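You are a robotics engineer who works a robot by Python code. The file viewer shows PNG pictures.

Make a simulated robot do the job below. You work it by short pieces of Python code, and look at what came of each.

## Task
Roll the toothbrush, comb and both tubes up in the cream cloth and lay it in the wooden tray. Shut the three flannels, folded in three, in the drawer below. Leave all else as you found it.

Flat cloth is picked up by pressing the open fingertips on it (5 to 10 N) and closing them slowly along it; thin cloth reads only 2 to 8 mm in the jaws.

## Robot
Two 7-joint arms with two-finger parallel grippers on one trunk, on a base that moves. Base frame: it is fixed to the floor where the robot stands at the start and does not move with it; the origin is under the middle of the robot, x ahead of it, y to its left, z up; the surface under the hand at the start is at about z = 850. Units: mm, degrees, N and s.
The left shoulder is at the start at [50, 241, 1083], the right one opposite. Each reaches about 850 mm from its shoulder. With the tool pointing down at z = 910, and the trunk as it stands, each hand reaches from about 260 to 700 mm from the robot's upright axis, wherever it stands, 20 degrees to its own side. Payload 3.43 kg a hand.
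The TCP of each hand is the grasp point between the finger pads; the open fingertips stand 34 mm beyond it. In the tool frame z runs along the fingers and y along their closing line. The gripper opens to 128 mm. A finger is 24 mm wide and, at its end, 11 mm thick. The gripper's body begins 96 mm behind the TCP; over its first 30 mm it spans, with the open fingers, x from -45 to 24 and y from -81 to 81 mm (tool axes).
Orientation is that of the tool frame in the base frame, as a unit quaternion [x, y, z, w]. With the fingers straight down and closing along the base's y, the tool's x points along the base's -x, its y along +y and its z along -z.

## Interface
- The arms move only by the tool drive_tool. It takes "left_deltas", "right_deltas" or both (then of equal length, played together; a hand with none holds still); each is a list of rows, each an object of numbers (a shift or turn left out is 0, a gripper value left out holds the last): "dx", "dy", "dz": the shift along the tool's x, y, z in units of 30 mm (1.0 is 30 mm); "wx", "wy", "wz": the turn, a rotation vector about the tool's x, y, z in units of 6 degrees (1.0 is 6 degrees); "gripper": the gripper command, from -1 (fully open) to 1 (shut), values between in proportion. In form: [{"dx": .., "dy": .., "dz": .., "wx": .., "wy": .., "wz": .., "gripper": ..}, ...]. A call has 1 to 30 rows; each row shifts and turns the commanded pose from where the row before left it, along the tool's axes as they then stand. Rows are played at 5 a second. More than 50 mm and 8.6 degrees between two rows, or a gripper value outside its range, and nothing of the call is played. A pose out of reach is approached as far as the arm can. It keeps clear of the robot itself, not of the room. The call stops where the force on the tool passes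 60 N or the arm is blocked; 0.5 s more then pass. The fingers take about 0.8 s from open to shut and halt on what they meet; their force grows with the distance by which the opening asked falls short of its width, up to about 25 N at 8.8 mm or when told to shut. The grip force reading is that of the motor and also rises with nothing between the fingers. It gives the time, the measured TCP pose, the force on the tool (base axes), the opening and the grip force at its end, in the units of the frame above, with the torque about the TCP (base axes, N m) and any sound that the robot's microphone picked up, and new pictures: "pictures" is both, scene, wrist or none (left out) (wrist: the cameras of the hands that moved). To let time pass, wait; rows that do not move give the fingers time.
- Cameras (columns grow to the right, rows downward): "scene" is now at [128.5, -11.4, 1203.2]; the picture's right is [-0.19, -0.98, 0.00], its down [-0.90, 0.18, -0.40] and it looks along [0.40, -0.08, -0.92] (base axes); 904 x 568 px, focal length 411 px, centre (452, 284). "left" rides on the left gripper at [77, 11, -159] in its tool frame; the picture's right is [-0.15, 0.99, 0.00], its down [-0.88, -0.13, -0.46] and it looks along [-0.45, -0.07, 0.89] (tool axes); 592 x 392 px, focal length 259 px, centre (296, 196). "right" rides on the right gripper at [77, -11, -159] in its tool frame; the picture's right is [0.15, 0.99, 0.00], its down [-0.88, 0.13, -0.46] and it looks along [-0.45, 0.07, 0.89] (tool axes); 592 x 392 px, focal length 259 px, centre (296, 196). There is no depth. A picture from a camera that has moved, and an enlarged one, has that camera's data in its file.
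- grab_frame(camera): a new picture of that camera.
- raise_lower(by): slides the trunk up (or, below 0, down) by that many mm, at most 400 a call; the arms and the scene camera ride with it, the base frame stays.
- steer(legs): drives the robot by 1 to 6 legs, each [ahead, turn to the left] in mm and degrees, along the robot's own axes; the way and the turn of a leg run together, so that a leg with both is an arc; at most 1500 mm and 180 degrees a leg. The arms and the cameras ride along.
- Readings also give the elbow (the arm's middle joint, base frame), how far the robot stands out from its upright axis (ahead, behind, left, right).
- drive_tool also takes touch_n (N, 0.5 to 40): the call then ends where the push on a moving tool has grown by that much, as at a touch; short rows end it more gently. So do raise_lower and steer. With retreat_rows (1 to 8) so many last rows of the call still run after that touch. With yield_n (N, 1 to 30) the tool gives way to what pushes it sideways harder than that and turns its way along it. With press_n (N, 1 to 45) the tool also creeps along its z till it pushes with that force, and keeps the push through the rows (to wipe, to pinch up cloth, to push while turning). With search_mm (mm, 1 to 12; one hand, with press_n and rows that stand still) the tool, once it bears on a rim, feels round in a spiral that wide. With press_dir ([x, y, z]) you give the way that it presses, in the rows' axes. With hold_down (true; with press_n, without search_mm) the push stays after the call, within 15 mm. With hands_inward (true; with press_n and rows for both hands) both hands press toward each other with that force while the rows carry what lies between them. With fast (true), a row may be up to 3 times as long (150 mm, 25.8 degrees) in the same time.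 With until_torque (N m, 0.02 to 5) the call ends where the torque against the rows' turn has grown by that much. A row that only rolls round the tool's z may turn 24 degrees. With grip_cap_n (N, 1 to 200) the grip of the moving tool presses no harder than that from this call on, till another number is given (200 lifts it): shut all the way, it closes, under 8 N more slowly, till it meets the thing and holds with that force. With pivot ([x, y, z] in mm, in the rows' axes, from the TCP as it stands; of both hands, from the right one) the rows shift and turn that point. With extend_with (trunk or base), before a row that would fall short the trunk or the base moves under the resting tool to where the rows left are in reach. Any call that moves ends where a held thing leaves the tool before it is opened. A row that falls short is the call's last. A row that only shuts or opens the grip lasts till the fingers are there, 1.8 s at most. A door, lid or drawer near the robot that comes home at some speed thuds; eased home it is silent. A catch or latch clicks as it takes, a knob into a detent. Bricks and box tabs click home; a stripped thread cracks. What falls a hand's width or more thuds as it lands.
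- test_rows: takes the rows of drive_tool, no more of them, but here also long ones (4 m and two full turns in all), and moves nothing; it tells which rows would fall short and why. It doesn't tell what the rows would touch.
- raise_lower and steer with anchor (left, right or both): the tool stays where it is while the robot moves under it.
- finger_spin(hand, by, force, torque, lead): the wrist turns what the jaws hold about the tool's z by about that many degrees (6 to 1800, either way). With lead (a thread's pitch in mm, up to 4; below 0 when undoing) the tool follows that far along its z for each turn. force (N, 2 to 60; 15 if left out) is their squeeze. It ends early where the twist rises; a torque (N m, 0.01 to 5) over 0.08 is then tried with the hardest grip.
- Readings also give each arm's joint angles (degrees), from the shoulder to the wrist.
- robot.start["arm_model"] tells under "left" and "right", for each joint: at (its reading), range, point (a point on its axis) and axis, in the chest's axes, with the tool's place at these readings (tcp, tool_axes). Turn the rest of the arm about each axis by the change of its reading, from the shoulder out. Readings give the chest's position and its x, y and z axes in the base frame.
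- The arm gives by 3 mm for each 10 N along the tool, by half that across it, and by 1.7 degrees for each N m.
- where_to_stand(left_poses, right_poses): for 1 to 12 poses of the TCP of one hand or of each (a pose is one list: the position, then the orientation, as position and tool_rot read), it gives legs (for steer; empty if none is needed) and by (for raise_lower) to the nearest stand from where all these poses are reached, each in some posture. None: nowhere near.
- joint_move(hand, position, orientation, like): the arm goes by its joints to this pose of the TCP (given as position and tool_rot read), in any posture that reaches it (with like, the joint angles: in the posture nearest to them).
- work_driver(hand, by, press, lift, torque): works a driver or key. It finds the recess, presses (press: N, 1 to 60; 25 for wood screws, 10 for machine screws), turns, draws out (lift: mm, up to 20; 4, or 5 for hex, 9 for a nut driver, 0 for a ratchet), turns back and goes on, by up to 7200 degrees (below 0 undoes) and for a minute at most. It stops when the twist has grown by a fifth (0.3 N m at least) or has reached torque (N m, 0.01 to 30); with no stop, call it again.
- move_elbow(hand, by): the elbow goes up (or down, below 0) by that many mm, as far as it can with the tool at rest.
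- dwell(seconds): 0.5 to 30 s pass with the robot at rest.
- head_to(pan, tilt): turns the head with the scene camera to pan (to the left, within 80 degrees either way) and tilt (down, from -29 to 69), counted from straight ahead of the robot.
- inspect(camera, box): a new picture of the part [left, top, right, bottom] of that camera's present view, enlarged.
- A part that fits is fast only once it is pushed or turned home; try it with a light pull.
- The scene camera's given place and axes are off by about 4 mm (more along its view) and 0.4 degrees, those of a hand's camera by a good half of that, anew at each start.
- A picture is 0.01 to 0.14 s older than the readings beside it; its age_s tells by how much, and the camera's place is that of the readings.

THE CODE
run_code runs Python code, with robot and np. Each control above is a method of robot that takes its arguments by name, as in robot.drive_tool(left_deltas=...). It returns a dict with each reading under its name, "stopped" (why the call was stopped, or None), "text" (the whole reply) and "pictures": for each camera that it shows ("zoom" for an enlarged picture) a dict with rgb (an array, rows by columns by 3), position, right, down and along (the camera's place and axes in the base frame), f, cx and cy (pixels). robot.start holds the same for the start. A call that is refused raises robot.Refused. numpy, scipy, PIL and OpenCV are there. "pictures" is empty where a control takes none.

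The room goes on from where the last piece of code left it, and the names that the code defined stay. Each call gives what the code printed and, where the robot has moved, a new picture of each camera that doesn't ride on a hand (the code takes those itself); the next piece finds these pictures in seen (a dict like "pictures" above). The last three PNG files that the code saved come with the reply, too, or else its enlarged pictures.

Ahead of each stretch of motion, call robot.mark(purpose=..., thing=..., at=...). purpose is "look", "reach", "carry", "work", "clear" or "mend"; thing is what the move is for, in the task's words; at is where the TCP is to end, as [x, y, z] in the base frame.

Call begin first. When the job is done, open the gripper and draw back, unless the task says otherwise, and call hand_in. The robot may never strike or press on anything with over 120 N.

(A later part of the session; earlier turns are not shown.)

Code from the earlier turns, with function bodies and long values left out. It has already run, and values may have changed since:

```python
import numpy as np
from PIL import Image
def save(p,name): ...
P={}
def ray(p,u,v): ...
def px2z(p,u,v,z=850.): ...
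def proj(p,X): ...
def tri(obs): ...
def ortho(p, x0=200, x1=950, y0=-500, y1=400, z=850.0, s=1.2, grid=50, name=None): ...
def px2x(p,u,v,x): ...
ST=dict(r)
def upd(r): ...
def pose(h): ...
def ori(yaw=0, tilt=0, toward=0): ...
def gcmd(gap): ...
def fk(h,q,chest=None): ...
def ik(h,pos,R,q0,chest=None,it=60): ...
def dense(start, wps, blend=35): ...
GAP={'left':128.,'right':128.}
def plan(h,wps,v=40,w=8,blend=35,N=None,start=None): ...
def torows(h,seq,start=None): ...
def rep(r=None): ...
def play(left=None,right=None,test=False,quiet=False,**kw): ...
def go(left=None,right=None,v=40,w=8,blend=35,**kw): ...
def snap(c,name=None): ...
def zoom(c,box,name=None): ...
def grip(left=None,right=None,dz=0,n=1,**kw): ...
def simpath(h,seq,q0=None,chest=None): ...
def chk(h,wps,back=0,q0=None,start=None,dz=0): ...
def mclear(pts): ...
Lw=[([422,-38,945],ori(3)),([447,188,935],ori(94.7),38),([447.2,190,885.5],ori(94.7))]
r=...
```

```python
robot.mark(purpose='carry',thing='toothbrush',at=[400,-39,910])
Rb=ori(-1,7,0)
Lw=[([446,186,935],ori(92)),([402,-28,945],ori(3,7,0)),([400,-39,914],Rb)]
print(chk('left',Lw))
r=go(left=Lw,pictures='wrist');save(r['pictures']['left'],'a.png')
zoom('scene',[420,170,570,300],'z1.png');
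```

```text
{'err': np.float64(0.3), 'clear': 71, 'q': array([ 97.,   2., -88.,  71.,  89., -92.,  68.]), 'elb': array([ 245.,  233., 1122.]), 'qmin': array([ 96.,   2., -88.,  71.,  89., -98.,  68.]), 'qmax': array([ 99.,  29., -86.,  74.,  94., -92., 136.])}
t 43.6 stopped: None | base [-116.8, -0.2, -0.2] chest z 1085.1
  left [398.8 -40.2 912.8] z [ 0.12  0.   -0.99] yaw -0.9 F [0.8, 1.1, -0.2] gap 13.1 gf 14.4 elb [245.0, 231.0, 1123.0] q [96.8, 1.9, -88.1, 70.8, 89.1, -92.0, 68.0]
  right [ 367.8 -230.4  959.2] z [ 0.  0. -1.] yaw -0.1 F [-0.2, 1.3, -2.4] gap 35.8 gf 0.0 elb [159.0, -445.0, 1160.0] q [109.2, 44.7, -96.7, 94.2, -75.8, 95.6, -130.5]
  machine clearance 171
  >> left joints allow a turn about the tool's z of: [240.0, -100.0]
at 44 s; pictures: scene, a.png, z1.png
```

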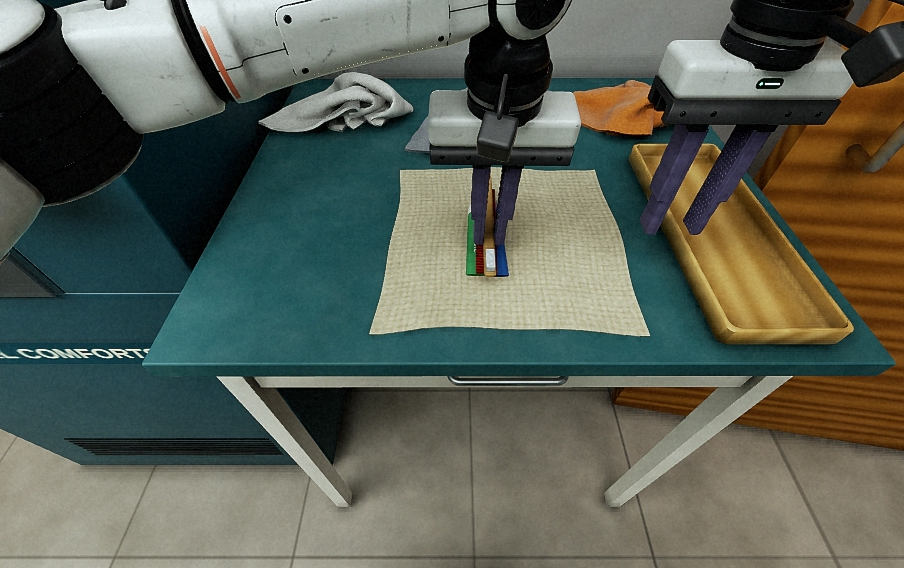

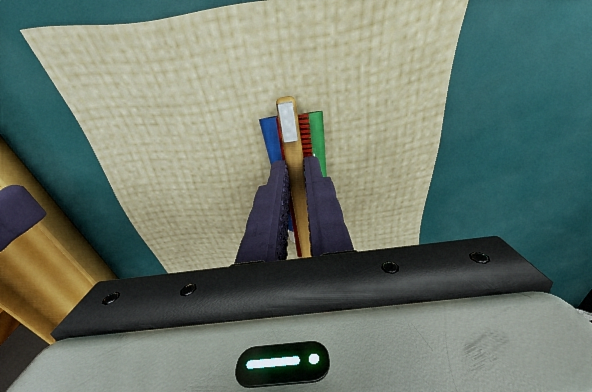

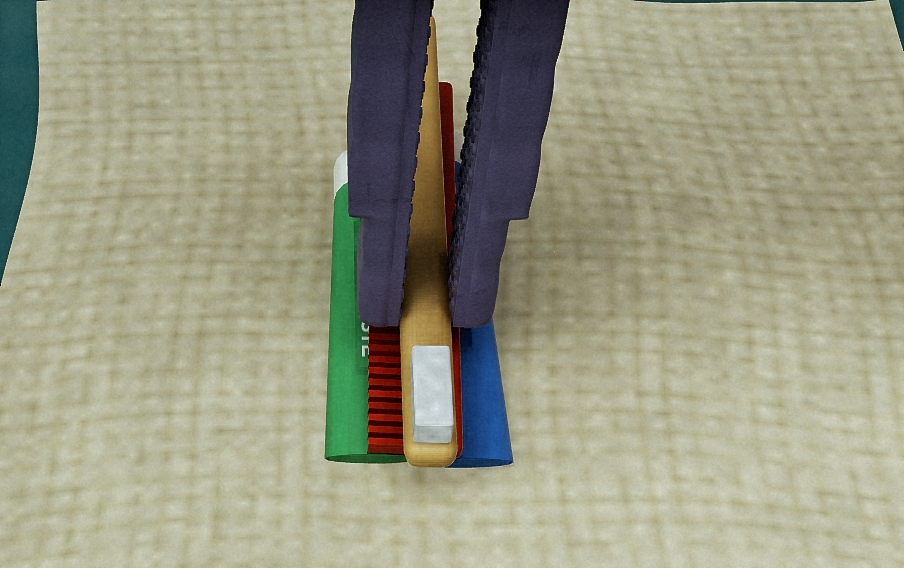

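```python
go(left=[([400,-37,907],Rb)],quiet=True)
robot.mark(purpose='clear',thing='toothbrush',at=[400,-37,907])
r=grip(left=27,pictures='wrist');p=r['pictures']['left']
ortho(p,name='o1.png',x0=250,x1=620,y0=-240,y1=140,z=852,s=2.2,grid=20);
p=zoom('scene',[340,150,680,360]);ortho(p,name='o2.png',x0=250,x1=620,y0=-240,y1=140,z=852,s=2.2,grid=20);
```

```text
t 45.0 stopped: None | base [-116.8, -0.2, -0.2] chest z 1085.0
  left [400.5 -36.  907.5] z [ 0.12 -0.01 -0.99] yaw -1.3 F [0.7, 0.1, 0.0] gap 27.2 gf 0.1 elb [246.0, 238.0, 1119.0] q [96.1, 3.1, -88.1, 71.8, 88.7, -91.1, 67.4]
  right [ 367.8 -230.4  959.3] z [ 0.  0. -1.] yaw -0.1 F [-0.2, 1.4, -2.4] gap 35.8 gf 0.0 elb [159.0, -445.0, 1160.0] q [109.2, 44.7, -96.7, 94.2, -75.8, 95.6, -130.5]
  machine clearance 166
  >> left joints allow a turn about the tool's z of: [240.0, -100.0]
at 45 s; pictures: scene, o1.png, o2.png
```

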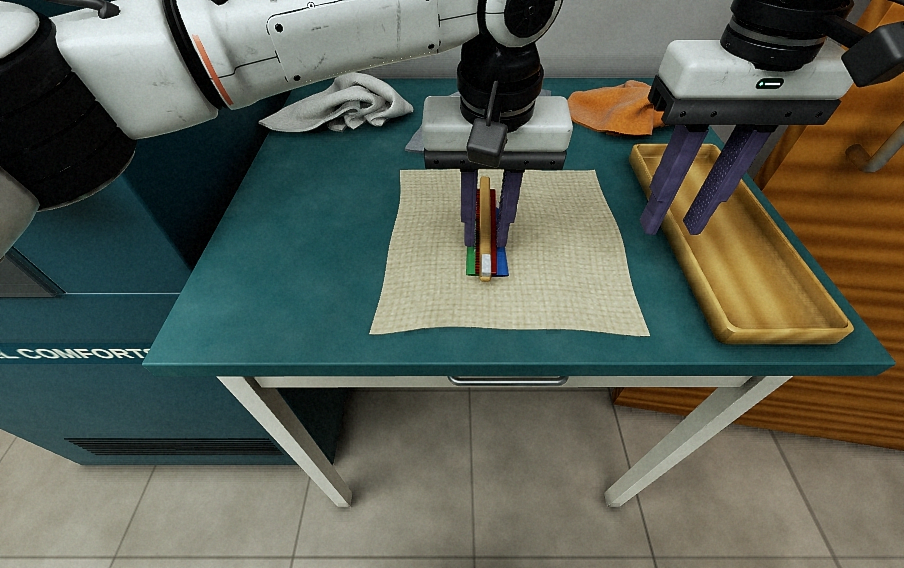

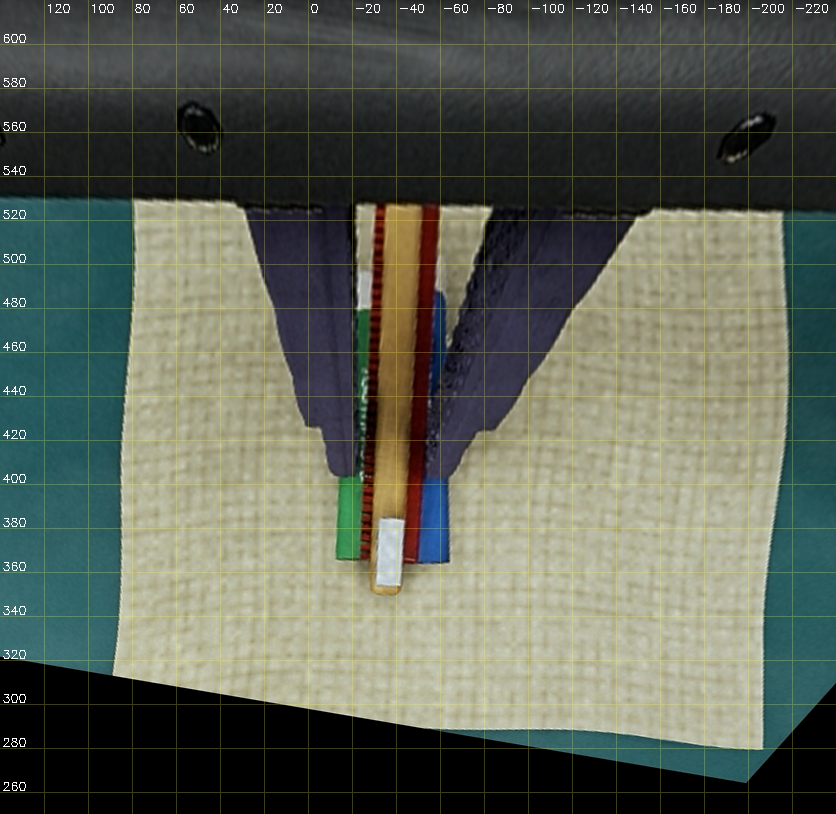

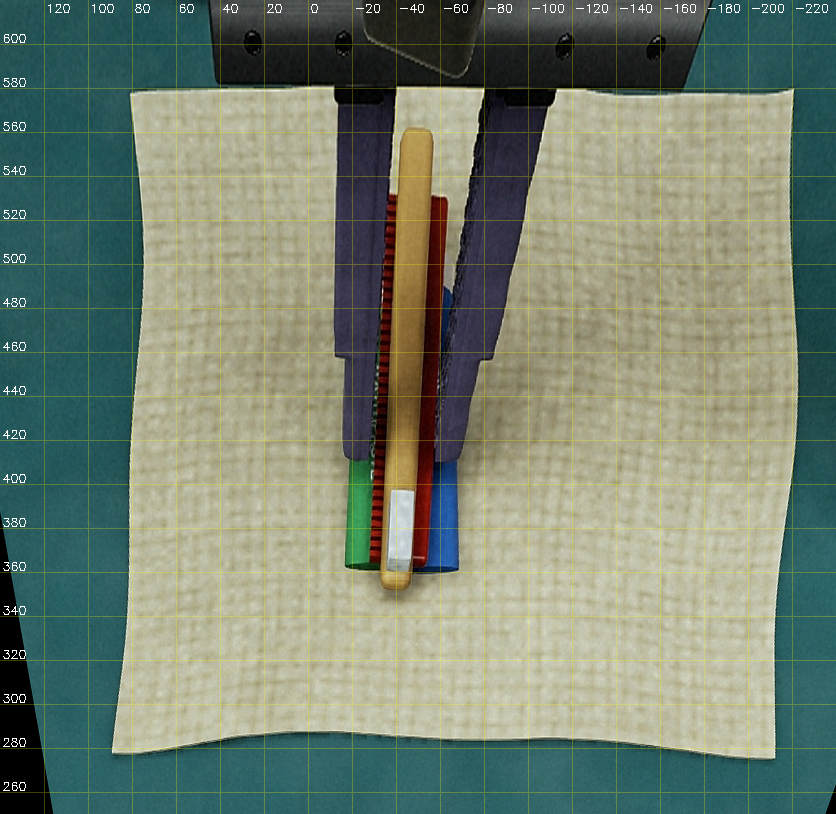

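```python
robot.mark(purpose='reach',thing='cream cloth, left edge',at=[528,58,900])
go(left=[([398,-36,950],ori(0,6,0)),([472,50,945],ori(0),28)],quiet=True)
r=upd(robot.steer(legs=[[50,0]]));rep(r)
Lw=[([528,57.5,895],ori(0),28)]
Rw=[([345,-60,955],ori(0)),([330,65,940],ori(0),28),([330,65,895],ori(0))]
print(chk('left',Lw),chk('right',Rw))
go(left=Lw,right=Rw,test=True)
```

```text
t 47.8 stopped: None | base [-63.6, 1.5, 0.2] chest z 1084.5
  left [522.8  50.1 945.4] z [ 0.  0. -1.] yaw 0.1 F [-0.4, -0.5, -0.6] gap 27.2 gf 0.0 elb [295.0, 240.0, 1134.0] q [99.0, 3.5, -87.0, 46.6, 94.2, -98.7, 43.7]
  right [ 418.8 -230.3  959.4] z [ 0.  0. -1.] yaw -0.1 F [-1.6, 1.1, 1.1] gap 35.8 gf 0.0 elb [210.0, -445.0, 1160.0] q [109.3, 44.6, -96.7, 94.1, -75.8, 95.7, -130.5]
  machine clearance 127
{'err': np.float64(0.2), 'clear': 118, 'q': array([ 94.,   5., -89.,  49.,  92., -94.,  44.]), 'elb': array([ 297.,  249., 1109.]), 'qmin': array([ 94.,   4., -89.,  47.,  92., -97.,  44.]), 'qmax': array([ 98.,   5., -88.,  49.,  94., -94.,  44.])} {'err': np.float64(0.0), 'clear': 272, 'q': array([105.,   2., -98.,  90., -75.,  83., -94.]), 'elb': array([ 289., -231., 1161.]), 'qmin': array([ 105.,    2.,  -98.,   89.,  -75.,   83., -127.]), 'qmax': array([110.,  43., -94., 102., -71.,  95., -94.])}
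10 rows: every row is in reach
at 48 s; pictures: scene
```

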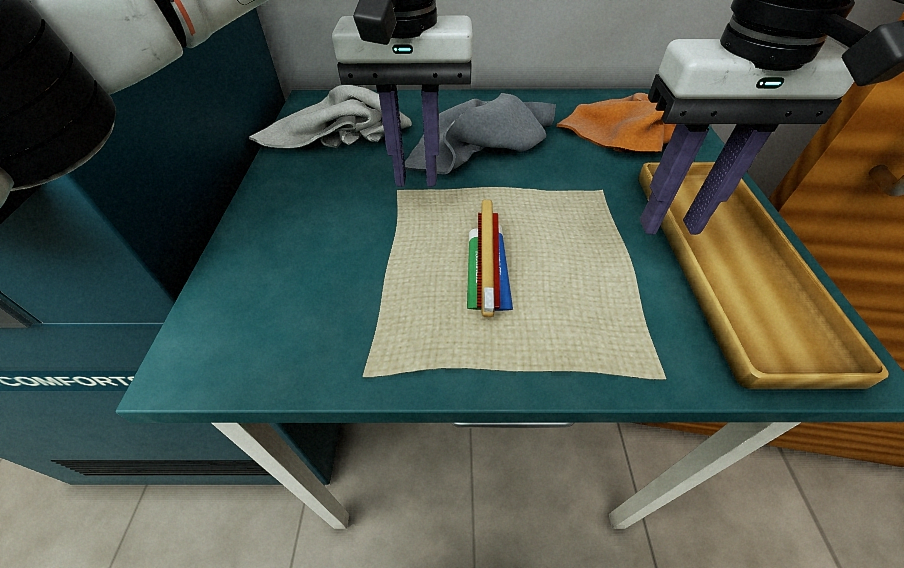

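```python
robot.mark(purpose='reach',thing='cream cloth, left edge',at=[330,65,888])
Lw=[([528,57.5,890],ori(0),28)]
Rw=[([345,-60,955],ori(0)),([328,65,940],ori(0),28),([328,65,890],ori(0))]
r=go(left=Lw,right=Rw,pictures='wrist')
a=ortho(r['pictures']['left'],x0=460,x1=600,y0=0,y1=130,z=852,s=4,grid=20);b=ortho(r['pictures']['right'],x0=260,x1=400,y0=0,y1=130,z=852,s=4,grid=20)
Image.fromarray(np.hstack([a,b])).save('o1.png')
```

```text
t 50.8 stopped: None | base [-63.3, 1.5, 0.2] chest z 1084.3
  left [527.5  57.6 890. ] z [ 0.  0. -1.] yaw 0.0 F [-0.2, 0.5, -0.8] gap 27.2 gf 0.0 elb [298.0, 251.0, 1105.0] q [93.7, 5.5, -88.2, 49.4, 91.3, -94.0, 44.0]
  right [328.3  64.8 890. ] z [ 0.  0. -1.] yaw -0.1 F [-1.0, -0.5, 0.4] gap 29.9 gf 0.1 elb [290.0, -232.0, 1159.0] q [104.4, 2.0, -97.9, 90.3, -75.6, 82.6, -93.5]
  machine clearance 117
  >> left joints allow a turn about the tool's z of: [210.0, -130.0]
  >> right joints allow a turn about the tool's z of: [280.0, -80.0]
at 51 s; pictures: scene, o1.png
```

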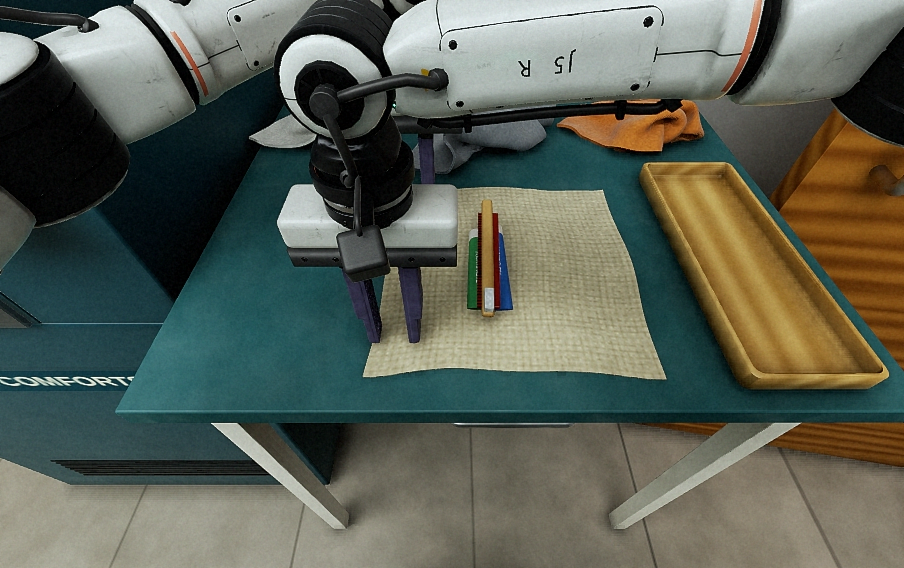

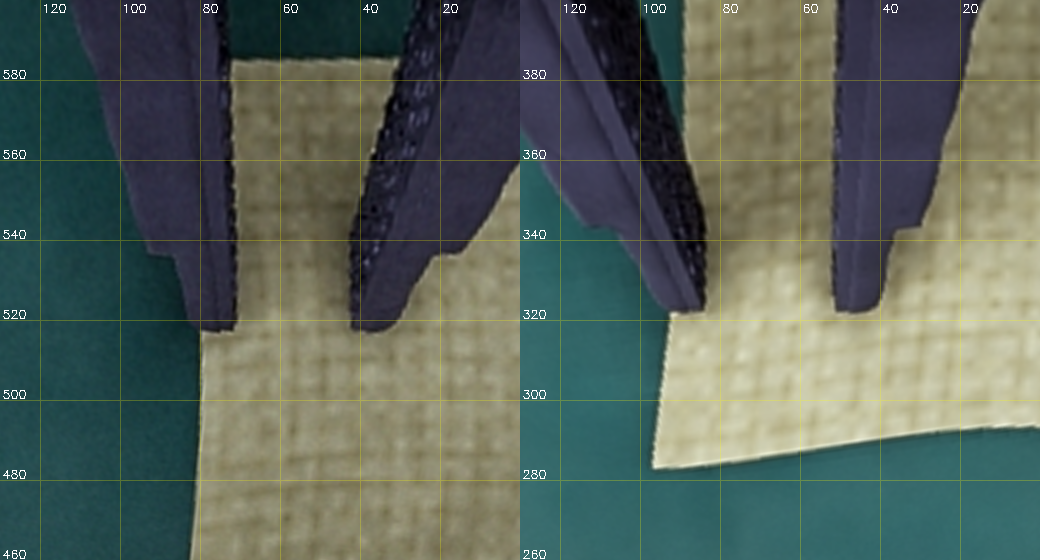

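```python
robot.mark(purpose='reach',thing='cream cloth, left edge',at=[328,54,884])
go(left=[([528,58.5,886],ori(0))],right=[([328,66,886],ori(0))],quiet=True)
r=upd(robot.drive_tool(left_deltas=[{}]*3,right_deltas=[{}]*3,press_n=7,grip_cap_n=200));rep(r)
def pinchrows(g0,shift,n=5):
    # close from g0 in n rows; shift (mm, along tool y) spread over them
    gs=list(np.linspace(g0,13,n)[1:])+[0]
    g=[g0]+gs
    return [dict(dy=float(shift*(g[i]-g[i+1])/g0/30),gripper=gcmd(g[i+1])) for i in range(n)]+[{},{}]
r=upd(robot.drive_tool(left_deltas=pinchrows(27,-10),right_deltas=pinchrows(30,-11),press_n=7,pictures='wrist'));rep(r)
GAP.update(left=0,right=0)
zoom('left',[220,110,380,216],'a.png');zoom('scene',[320,280,480,390],'b.png');
```

```text
t 52.7 stopped: None | base [-63.3, 1.5, 0.2] chest z 1084.4
  left [528.   58.1 885.2] z [ 0.01  0.   -1.  ] yaw 0.0 F [-0.2, 0.6, 8.0] gap 27.4 gf 0.0 elb [298.0, 251.0, 1102.0] q [93.1, 5.5, -88.3, 49.3, 90.8, -93.5, 43.9]
  right [327.6  66.2 885.3] z [ 0.  0. -1.] yaw 0.2 F [-0.7, -0.9, 8.7] gap 27.4 gf 0.1 elb [290.0, -230.0, 1156.0] q [103.9, 1.6, -98.3, 90.1, -76.2, 82.3, -93.6]
  machine clearance 118
  >> left joints allow a turn about the tool's z of: [210.0, -130.0]
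  >> right joints allow a turn about the tool's z of: [280.0, -80.0]
t 54.4 stopped: None | base [-63.3, 1.5, 0.2] chest z 1084.3
  left [527.5  49.7 885.3] z [ 0.  0. -1.] yaw 0.1 F [1.9, 2.5, 6.9] gap 4.0 gf 3.5 elb [299.0, 243.0, 1101.0] q [93.0, 4.0, -88.0, 48.0, 90.6, -93.6, 44.1]
  right [327.3  56.1 885.3] z [ 0.    0.01 -1.  ] yaw 0.3 F [-0.9, 1.6, 7.9] gap 4.0 gf 2.7 elb [291.0, -242.1, 1156.0] q [103.9, 3.8, -98.2, 92.3, -76.4, 81.9, -93.8]
  machine clearance 123
  >> left joints allow a turn about the tool's z of: [210.0, -130.0]
  >> right joints allow a turn about the tool's z of: [290.0, -80.0]
at 54 s; pictures: scene, a.png, b.png
```

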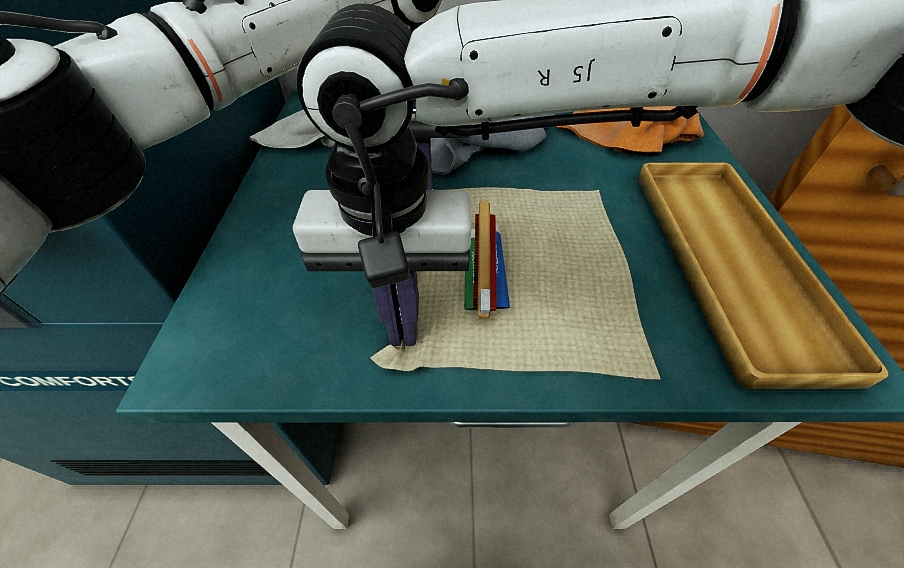

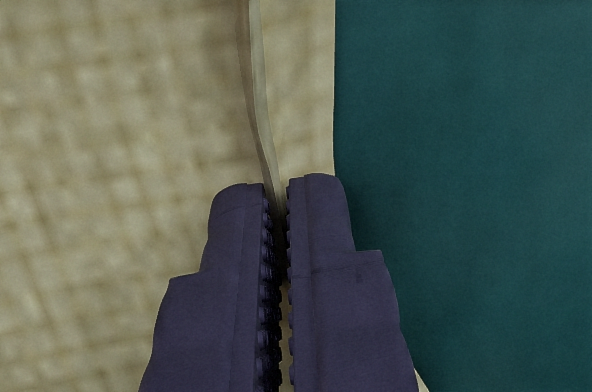

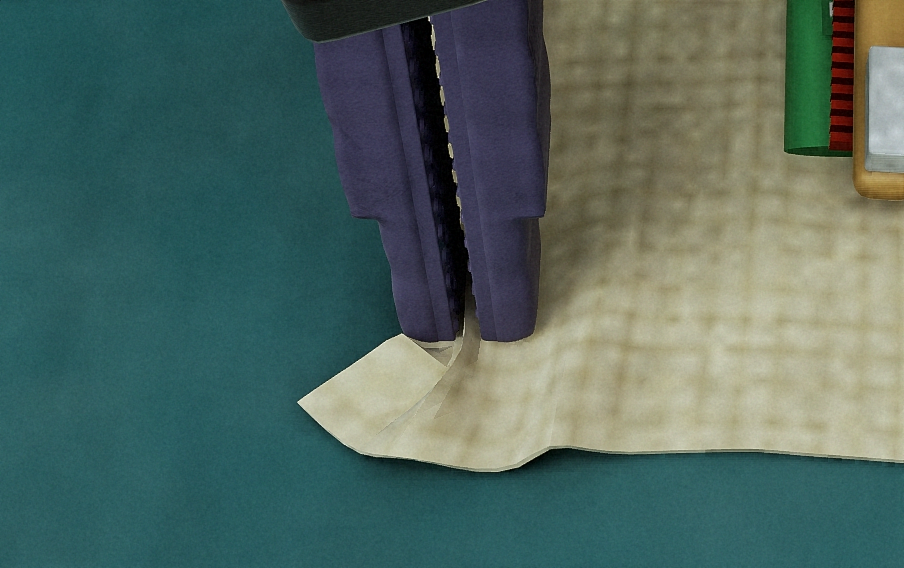

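```python
def tipp(tip,R,d=34): return np.array(tip,float)-R.apply([0,0,d])
def seq_from(pts):  # list of (tip xyz, R)
    return [(tipp(t,R),R,None) for t,R in pts]
arc=[(50,858,0),(46,872,1),(37,888,2),(24,901,4),(8,909,6),(-10,912,8),(-27,909,9),(-41,903,10),(-50,898,10)]
Ls=seq_from([([527.5-3*i/8,y-1,z],ori(0,t,0)) for i,(y,z,t) in enumerate(arc)])
Rs=seq_from([([327.5+3*i/8,y+5-2*i/8,z-2*i/8],ori(0,t,0)) for i,(y,z,t) in enumerate(arc)])
play(Ls,Rs,test=True)
robot.mark(purpose='work',thing='roll the things up in the cream cloth',at=list(Rs[-1][0]))
r=play(Ls,Rs,pictures='wrist')
save(r['pictures']['left'],'a.png');save(r['pictures']['right'],'b.png');zoom('scene',[400,260,600,400],'c.png');
```

```text
9 rows: every row is in reach
t 56.7 stopped: None | base [-63.3, 1.5, 0.2] chest z 1084.5
  left [519.4 -52.1 927.4] z [ 0.17  0.   -0.99] yaw 0.0 F [0.0, 1.1, 0.2] gap 2.0 gf 25.2 elb [290.0, 178.0, 1126.0] q [97.8, -8.0, -87.8, 45.9, 86.9, -90.5, 53.9]
  right [324.8 -46.5 926.9] z [ 0.17 -0.01 -0.99] yaw -0.1 F [-0.3, 1.7, -1.1] gap 2.0 gf 25.2 elb [262.0, -341.0, 1192.0] q [111.9, 22.5, -97.8, 114.3, -80.8, 83.4, -89.7]
  machine clearance 180
  >> left joints allow a turn about the tool's z of: [220.0, -120.0]
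  >> right joints allow a turn about the tool's z of: [300.0, -80.0]
at 57 s; pictures: scene, a.png, b.png, c.png
```

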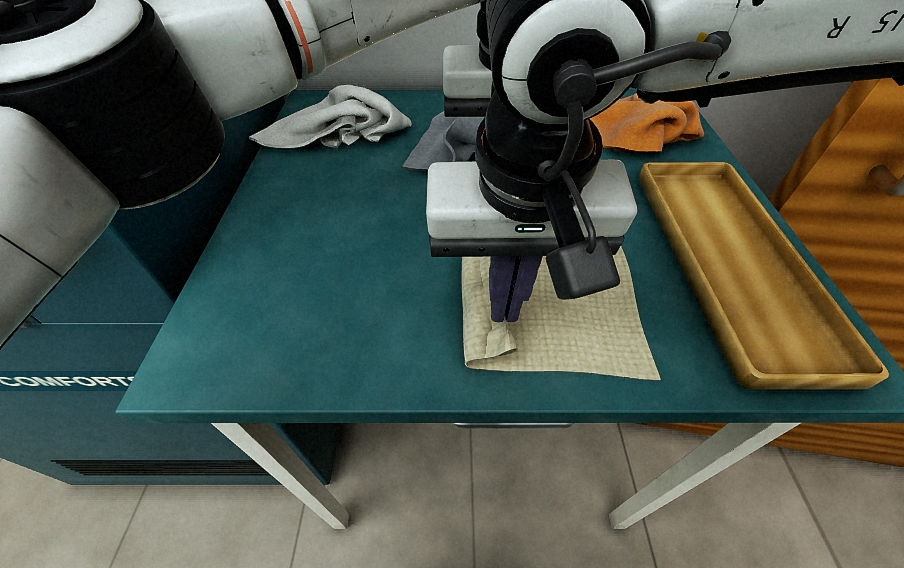

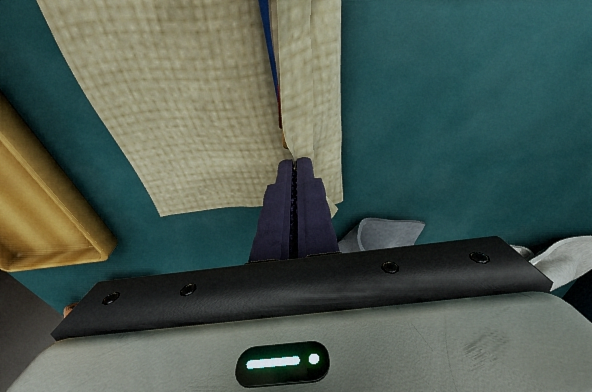

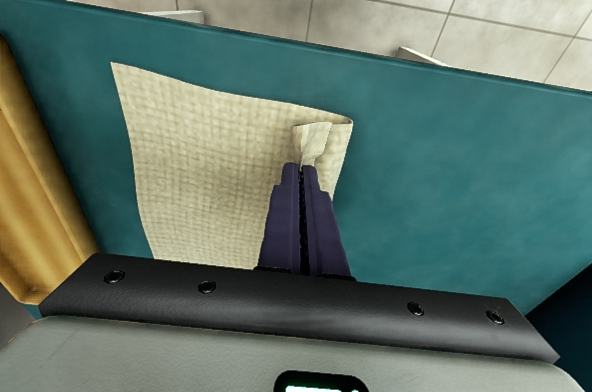

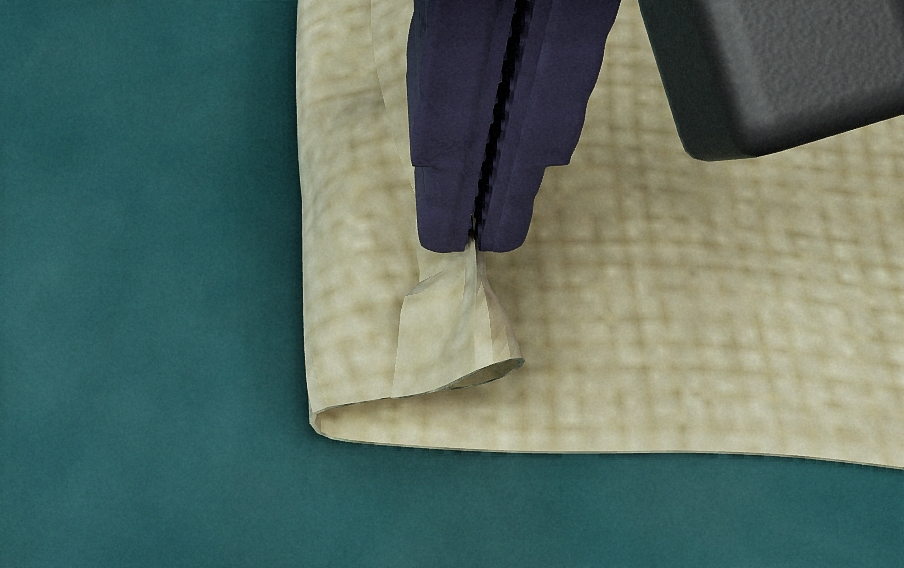

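```python
zoom('left',[190,0,400,230],'a.png');
ortho(snap('left'),name='o1.png',x0=380,x1=620,y0=-240,y1=60,z=853,s=3,grid=20);
```

```text
at 57 s; pictures: a.png, o1.png
```

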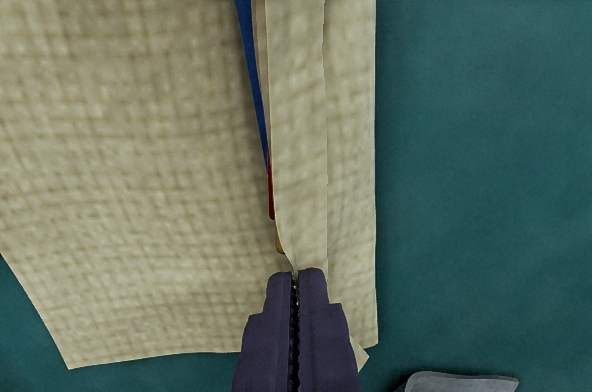

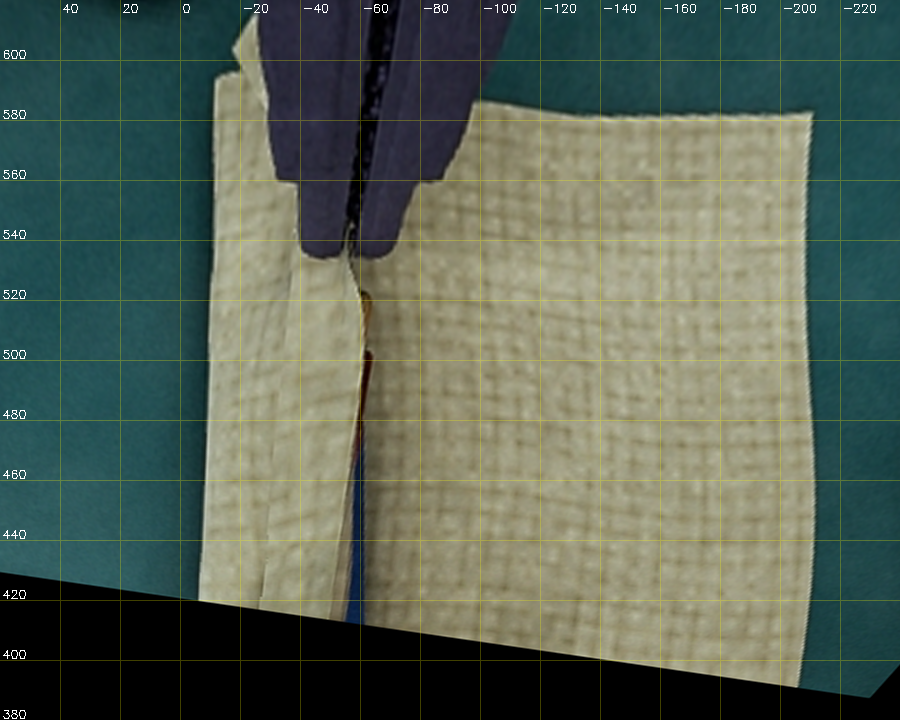

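```python
Rt=ori(0,10,0);pl,_=pose('left');pr,_=pose('right')
Ls=[(pl+[1,-3,0],Rt,None),(pl+[2,-5,0],Rt,14),(pl+[2,-5,0],Rt,None),(pl+[2,-5,0],Rt,None)]+[(pl+[2-k,-5-10*k,0],ori(0,10+2*k,0),None) for k in range(1,5)]
Rs=[(pr+[0,-5,-3],Rt,None),(pr+[0,-9,-6],Rt,14),(pr+[0,-9,-6],Rt,None),(pr+[0,-9,-6],Rt,None)]+[(pr+[-k,-9-10*k,-6-2*k],ori(0,10+2*k,0),None) for k in range(1,5)]
t=play(Ls,Rs,test=True)
if 'every row' in t:
    r=play(Ls,Rs,pictures='wrist')
    zoom('left',[220,0,460,230],'a.png');save(r['pictures']['right'],'b.png');zoom('scene',[400,260,600,400],'c.png');
```

```text
8 rows: every row is in reach
t 59.0 stopped: None | base [-63.3, 1.5, 0.2] chest z 1084.5
  left [517.1 -97.3 927.6] z [ 0.31  0.   -0.95] yaw 0.0 F [0.2, 1.3, -2.0] gap 14.0 gf 0.1 elb [284.0, 156.0, 1127.0] q [98.1, -12.3, -89.3, 48.8, 81.0, -85.8, 61.3]
  right [321.2 -96.3 912.7] z [ 0.31  0.01 -0.95] yaw 0.2 F [-0.3, 0.6, 0.5] gap 14.0 gf 0.1 elb [239.0, -395.0, 1184.0] q [112.5, 33.2, -100.9, 128.3, -92.2, 80.7, -85.0]
  machine clearance 202
  >> left joints allow a turn about the tool's z of: [230.0, -110.0]
  >> right joints allow a turn about the tool's z of: [250.0, -80.0]
at 59 s; pictures: scene, a.png, b.png, c.png
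```

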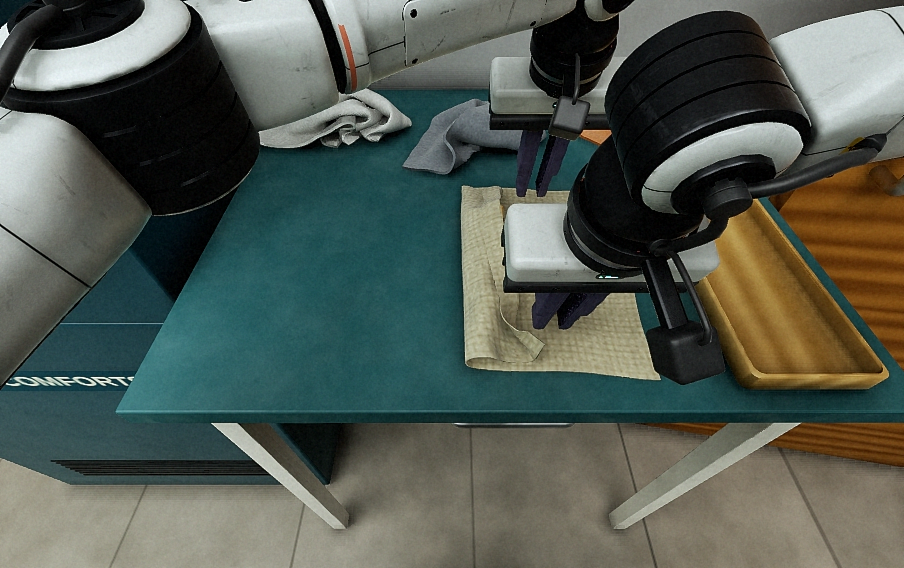

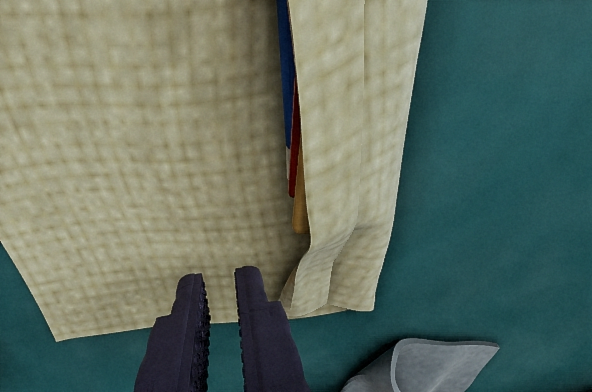

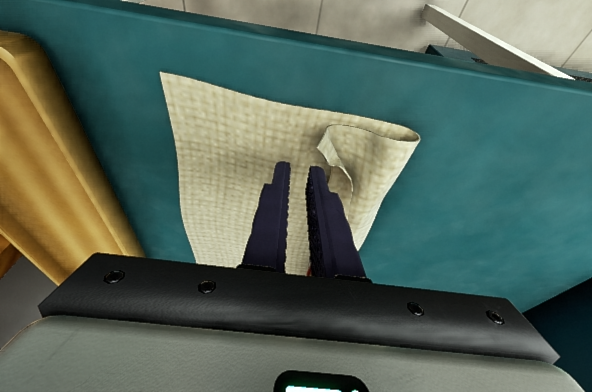

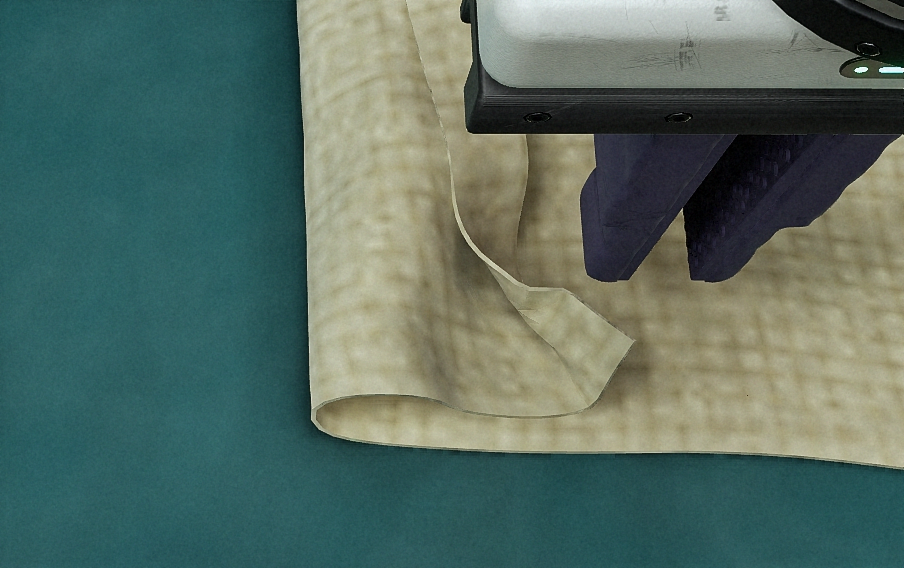

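```python
robot.mark(purpose='reach',thing='cream cloth, right edge',at=[528,-194,900])
Lw=[([505,-80,965],ori(0,14,0)),([440,10,960],ori(0,4,0)),([400,20,950],ori(0))]
Rw=[([335,-150,945],ori(0,12,0)),([440,-215,945],ori(0,3,0),20),([528,-194,925],ori(0)),([528,-194,893],ori(0))]
print(chk('left',Lw),chk('right',Rw))
t=go(left=Lw,right=Rw,test=True)
if 'every row' in t:
    r=go(left=Lw,right=Rw,pictures='wrist')
    P['lb']=r['pictures']['left'];P['rb']=r['pictures']['right']
    save(P['lb'],'a.png');save(P['rb'],'b.png');P['zb']=zoom('scene',[380,170,660,400],'c.png');
```

```text
{'err': np.float64(0.0), 'clear': 99, 'q': array([  98.,   14.,  -82.,   85.,   97., -101.,   72.]), 'elb': array([ 291.,  294., 1128.]), 'qmin': array([  98.,  -11.,  -88.,   49.,   83., -101.,   60.]), 'qmax': array([101.,  14., -82.,  85.,  97., -89.,  72.])} {'err': np.float64(0.3), 'clear': 464, 'q': array([ 101.,   25., -103.,   62.,  -77.,   88., -144.]), 'elb': array([ 273., -354., 1136.]), 'qmin': array([ 101.,   25., -103.,   61.,  -89.,   82., -144.]), 'qmax': array([115.,  44., -99., 127., -77.,  90., -91.])}
9 rows: every row is in reach
t 61.3 stopped: None | base [-63.3, 1.5, 0.2] chest z 1084.2
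  left [399.3  20.7 949.8] z [ 0. -0. -1.] yaw -0.1 F [0.7, 0.2, -1.1] gap 14.0 gf 0.1 elb [290.0, 296.0, 1133.0] q [98.8, 13.8, -83.2, 85.0, 97.7, -99.5, 72.3]
  right [ 527.  -194.8  893.9] z [-0.  0. -1.] yaw -0.2 F [-0.7, -1.0, -0.6] gap 19.1 gf 0.1 elb [273.0, -355.0, 1136.0] q [101.2, 25.1, -102.5, 62.3, -77.4, 88.0, -143.9]
  machine clearance 100
  >> left joints allow a turn about the tool's z of: [240.0, -100.0]
  >> right joints allow a turn about the tool's z of: [320.0, -30.0]
at 61 s; pictures: scene, a.png, b.png, c.png
```

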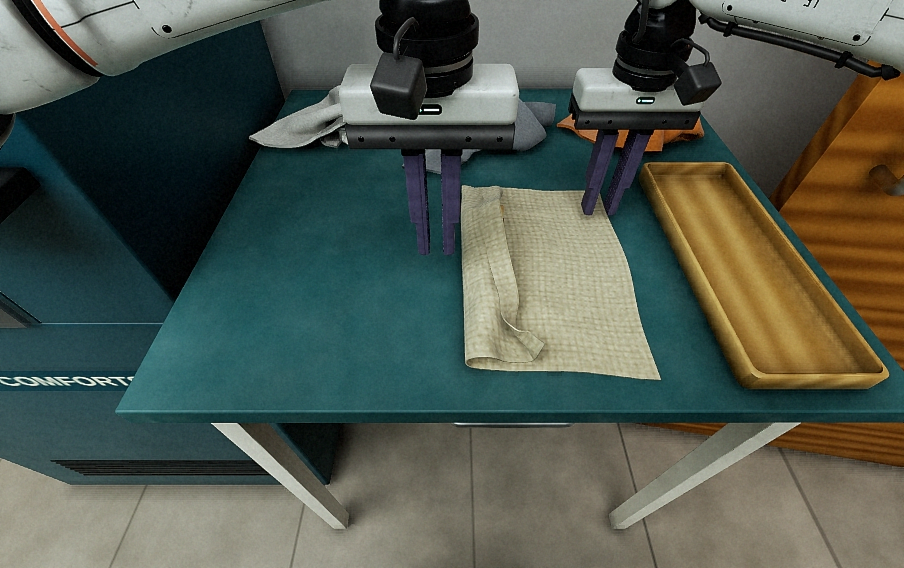

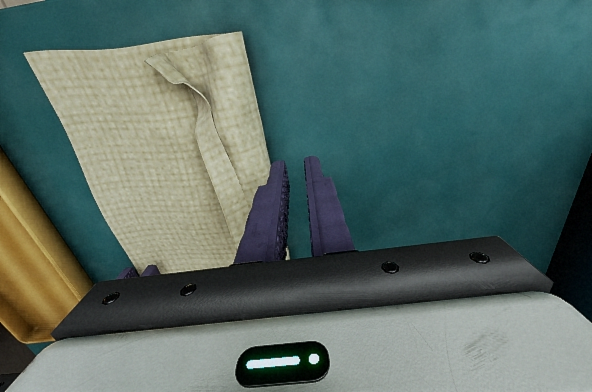

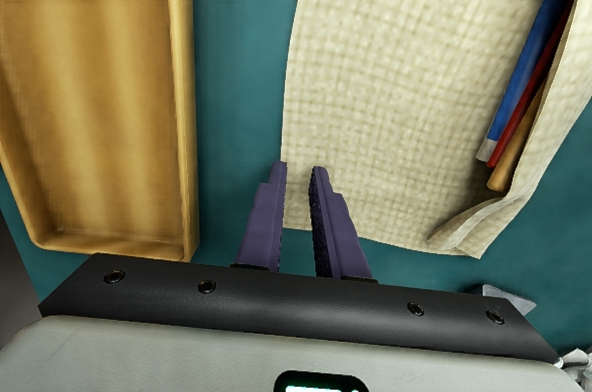

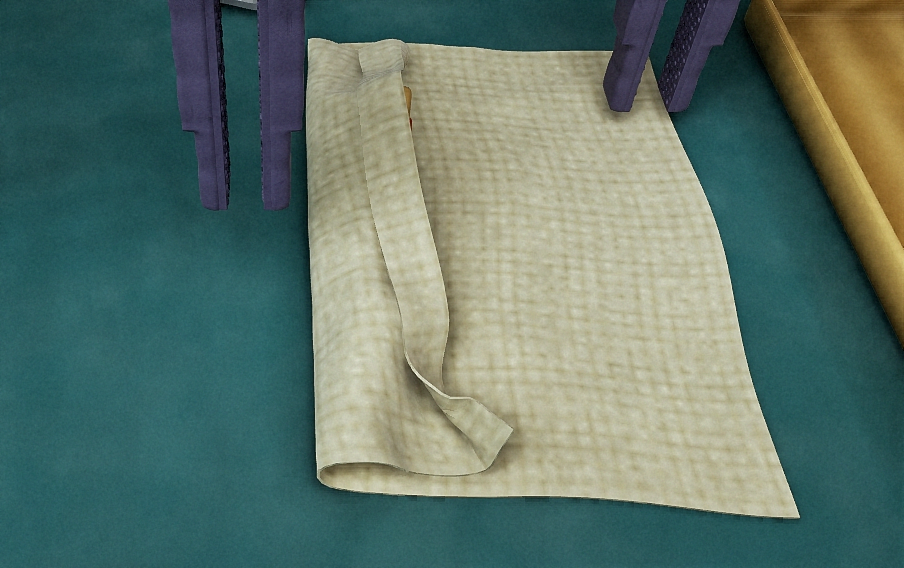

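```python
def fix(p,c):
    p=dict(p)
    if c=='right': p['position']=np.array(p['position'])+pose('right')[1].apply([3.5,-2.5,0])
    if c=='scene': p['position']=np.array(p['position'])+np.array([2.,3.5,0])
    return p
def snap(c,name=None):
    p=fix(robot.grab_frame(camera=c)['pictures'][c],c)
    if name: save(p,name)
    return p
def zoom(c,box,name=None):
    p=fix(robot.inspect(camera=c,box=[int(b) for b in box])['pictures']['zoom'],c)
    if name: save(p,name)
    return p
robot.mark(purpose='reach',thing='cream cloth, right edge',at=[328,-193,888])
Lw=[([335,-170,945],ori(0),20),([328,-192,930],ori(0)),([328,-192,890],ori(0))]
Rw=[([528,-194,890],ori(0))]
print(chk('left',Lw))
t=go(left=Lw,right=Rw,test=True)
if 'every row' in t:
    r=go(left=Lw,right=Rw)
    def near(h,half=50,z=852,s=6,grid=10):
        p,R=pose(h);t=p+R.apply([0,0,34])
        zp=zoom(h,[216,105,376,225])
        return ortho(zp,x0=int(t[0]-half),x1=int(t[0]-half)+2*half,y0=int(t[1]-half),y1=int(t[1]-half)+2*half,z=z,s=s,grid=grid)
    Image.fromarray(np.hstack([near('left'),near('right')])).save('o1.png')
```

```text
{'err': np.float64(2.2), 'clear': 105, 'q': array([ 96., -23., -88.,  58.,  95., -92.,  82.]), 'elb': array([ 264.,  102., 1113.]), 'qmin': array([ 96., -23., -88.,  58.,  95., -99.,  74.]), 'qmax': array([100.,  11., -83.,  84.,  98., -92.,  82.])}
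8 rows: left hand would fall short: row 6, 7 (row 6: the arm would meet the robot's body; short by 17.0 mm and 0.0 degrees; no clear posture reaches the last pose from here; it does with the tool turned by [-15.0, 0.0, 0.0] degrees about the base axes; with extend_with the robot looks for a place from which the rows are in reach)
at 61 s; pictures: scene
```

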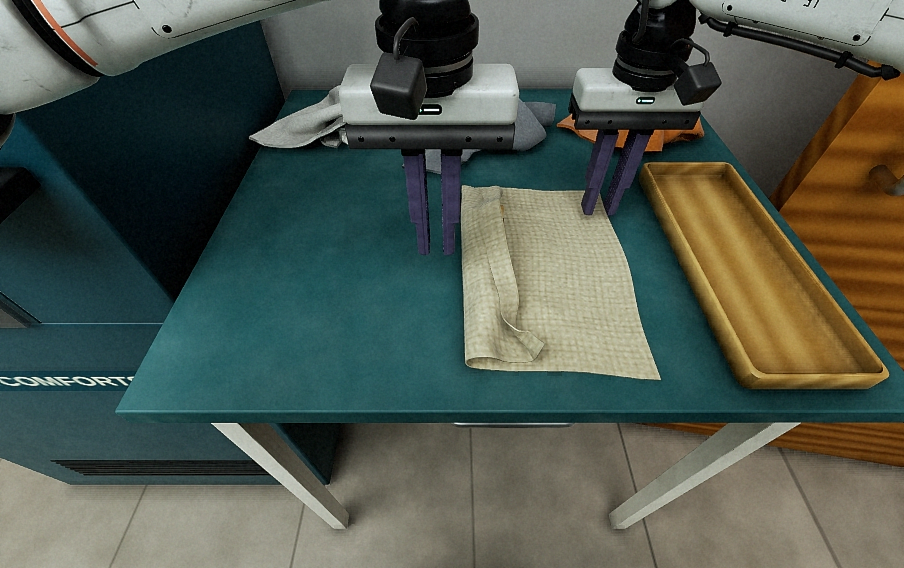

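```python
r=upd(robot.steer(legs=[[0,-7]],anchor='right'));rep(r)
def near(h,half=50,z=852,s=6,grid=10):
    p,R=pose(h);t=p+R.apply([0,0,34])
    zp=zoom(h,[216,105,376,225])
    return ortho(zp,x0=int(t[0]-half),x1=int(t[0]-half)+2*half,y0=int(t[1]-half),y1=int(t[1]-half)+2*half,z=z,s=s,grid=grid)
Lw=[([335,-170,945],ori(0),20),([328,-192,930],ori(0)),([328,-192,890],ori(0))]
Rw=[([528,-194,890],ori(0))]
print(chk('left',Lw))
t=go(left=Lw,right=Rw,test=True)
if 'every row' in t:
    r=go(left=Lw,right=Rw)
    Image.fromarray(np.hstack([near('left'),near('right')])).save('o1.png')
```

```text
t 63.4 stopped: None | base [-67.6, 1.1, -7.2] chest z 1084.2
  left [399.5 -34.6 949.1] z [ 0. -0. -1.] yaw -7.1 F [-0.3, -0.4, -0.4] gap 14.0 gf 0.2 elb [322.9, 252.0, 1131.0] q [98.4, 13.9, -82.9, 84.9, 97.4, -99.6, 71.9]
  right [ 527.3 -193.8  894.2] z [ 0. -0. -1.] yaw -0.5 F [-1.1, 0.3, -0.1] gap 19.1 gf 0.0 elb [256.0, -324.0, 1130.0] q [99.2, 11.5, -100.9, 48.8, -77.4, 89.2, -150.1]
  machine clearance 100
{'err': np.float64(0.0), 'clear': 113, 'q': array([ 95., -13., -88.,  68.,  94., -93.,  88.]), 'elb': array([ 299.,  107., 1111.]), 'qmin': array([ 95., -14., -88.,  67.,  94., -99.,  75.]), 'qmax': array([100.,  11., -83.,  84.,  98., -93.,  88.])}
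7 rows: every row is in reach
t 65.1 stopped: None | base [-67.6, 1.1, -7.2] chest z 1083.5
  left [ 327.6 -192.   889.3] z [ 0.  0. -1.] yaw 0.2 F [-0.1, -0.5, -0.5] gap 20.0 gf 0.1 elb [299.0, 106.0, 1109.0] q [94.7, -13.6, -87.6, 67.8, 93.6, -93.1, 88.7]
  right [ 528.2 -194.   890.4] z [ 0. -0. -1.] yaw 0.1 F [-1.2, -0.1, -0.1] gap 19.1 gf 0.0 elb [257.0, -323.0, 1127.0] q [98.9, 11.3, -100.9, 48.5, -77.5, 88.9, -150.8]
  machine clearance 240
  >> left joints allow a turn about the tool's z of: [260.0, -80.0]
  >> right joints allow a turn about the tool's z of: [330.0, -20.0]
at 65 s; pictures: scene, o1.png
```

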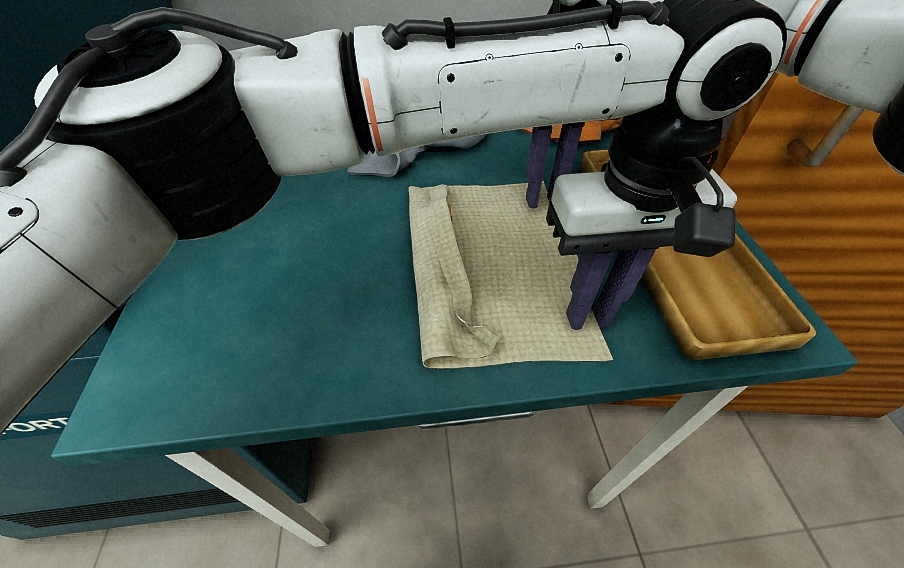

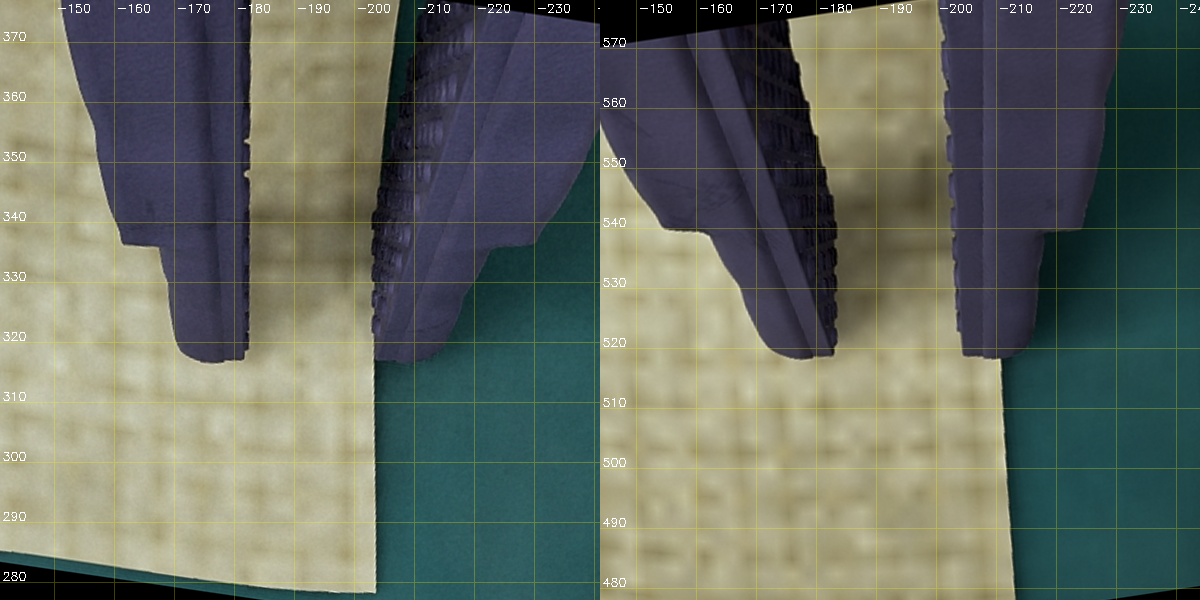

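```python
go(left=[([328,-188.5,886],ori(0))],right=[([528,-196.5,886],ori(0))],quiet=True)
r=upd(robot.drive_tool(left_deltas=[{}]*3+pinchrows(20,8,3)+[{}],right_deltas=[{}]*3+pinchrows(19,8,3)+[{}],press_n=7));rep(r)
GAP.update(left=0,right=0)
zoom('left',[220,90,380,196],'a.png');zoom('right',[220,90,380,196],'b.png');zoom('scene',[500,270,660,380],'c.png');
```

```text
t 67.9 stopped: None | base [-67.6, 1.1, -7.2] chest z 1083.5
  left [ 327.9 -181.5  885.4] z [ 0.   -0.01 -1.  ] yaw -0.2 F [1.1, -2.5, 7.5] gap 2.2 gf 24.5 elb [305.0, 120.0, 1105.0] q [93.9, -10.9, -87.5, 71.5, 93.0, -92.3, 89.3]
  right [ 527.4 -188.8  885.4] z [ 0. -0. -1.] yaw -0.1 F [-1.4, -1.7, 6.2] gap 1.4 gf 25.0 elb [258.0, -321.0, 1124.0] q [98.3, 10.8, -100.9, 48.4, -77.7, 88.5, -150.1]
  machine clearance 226
  >> left joints allow a turn about the tool's z of: [260.0, -80.0]
  >> right joints allow a turn about the tool's z of: [330.0, -20.0]
at 68 s; pictures: scene, a.png, b.png, c.png
```

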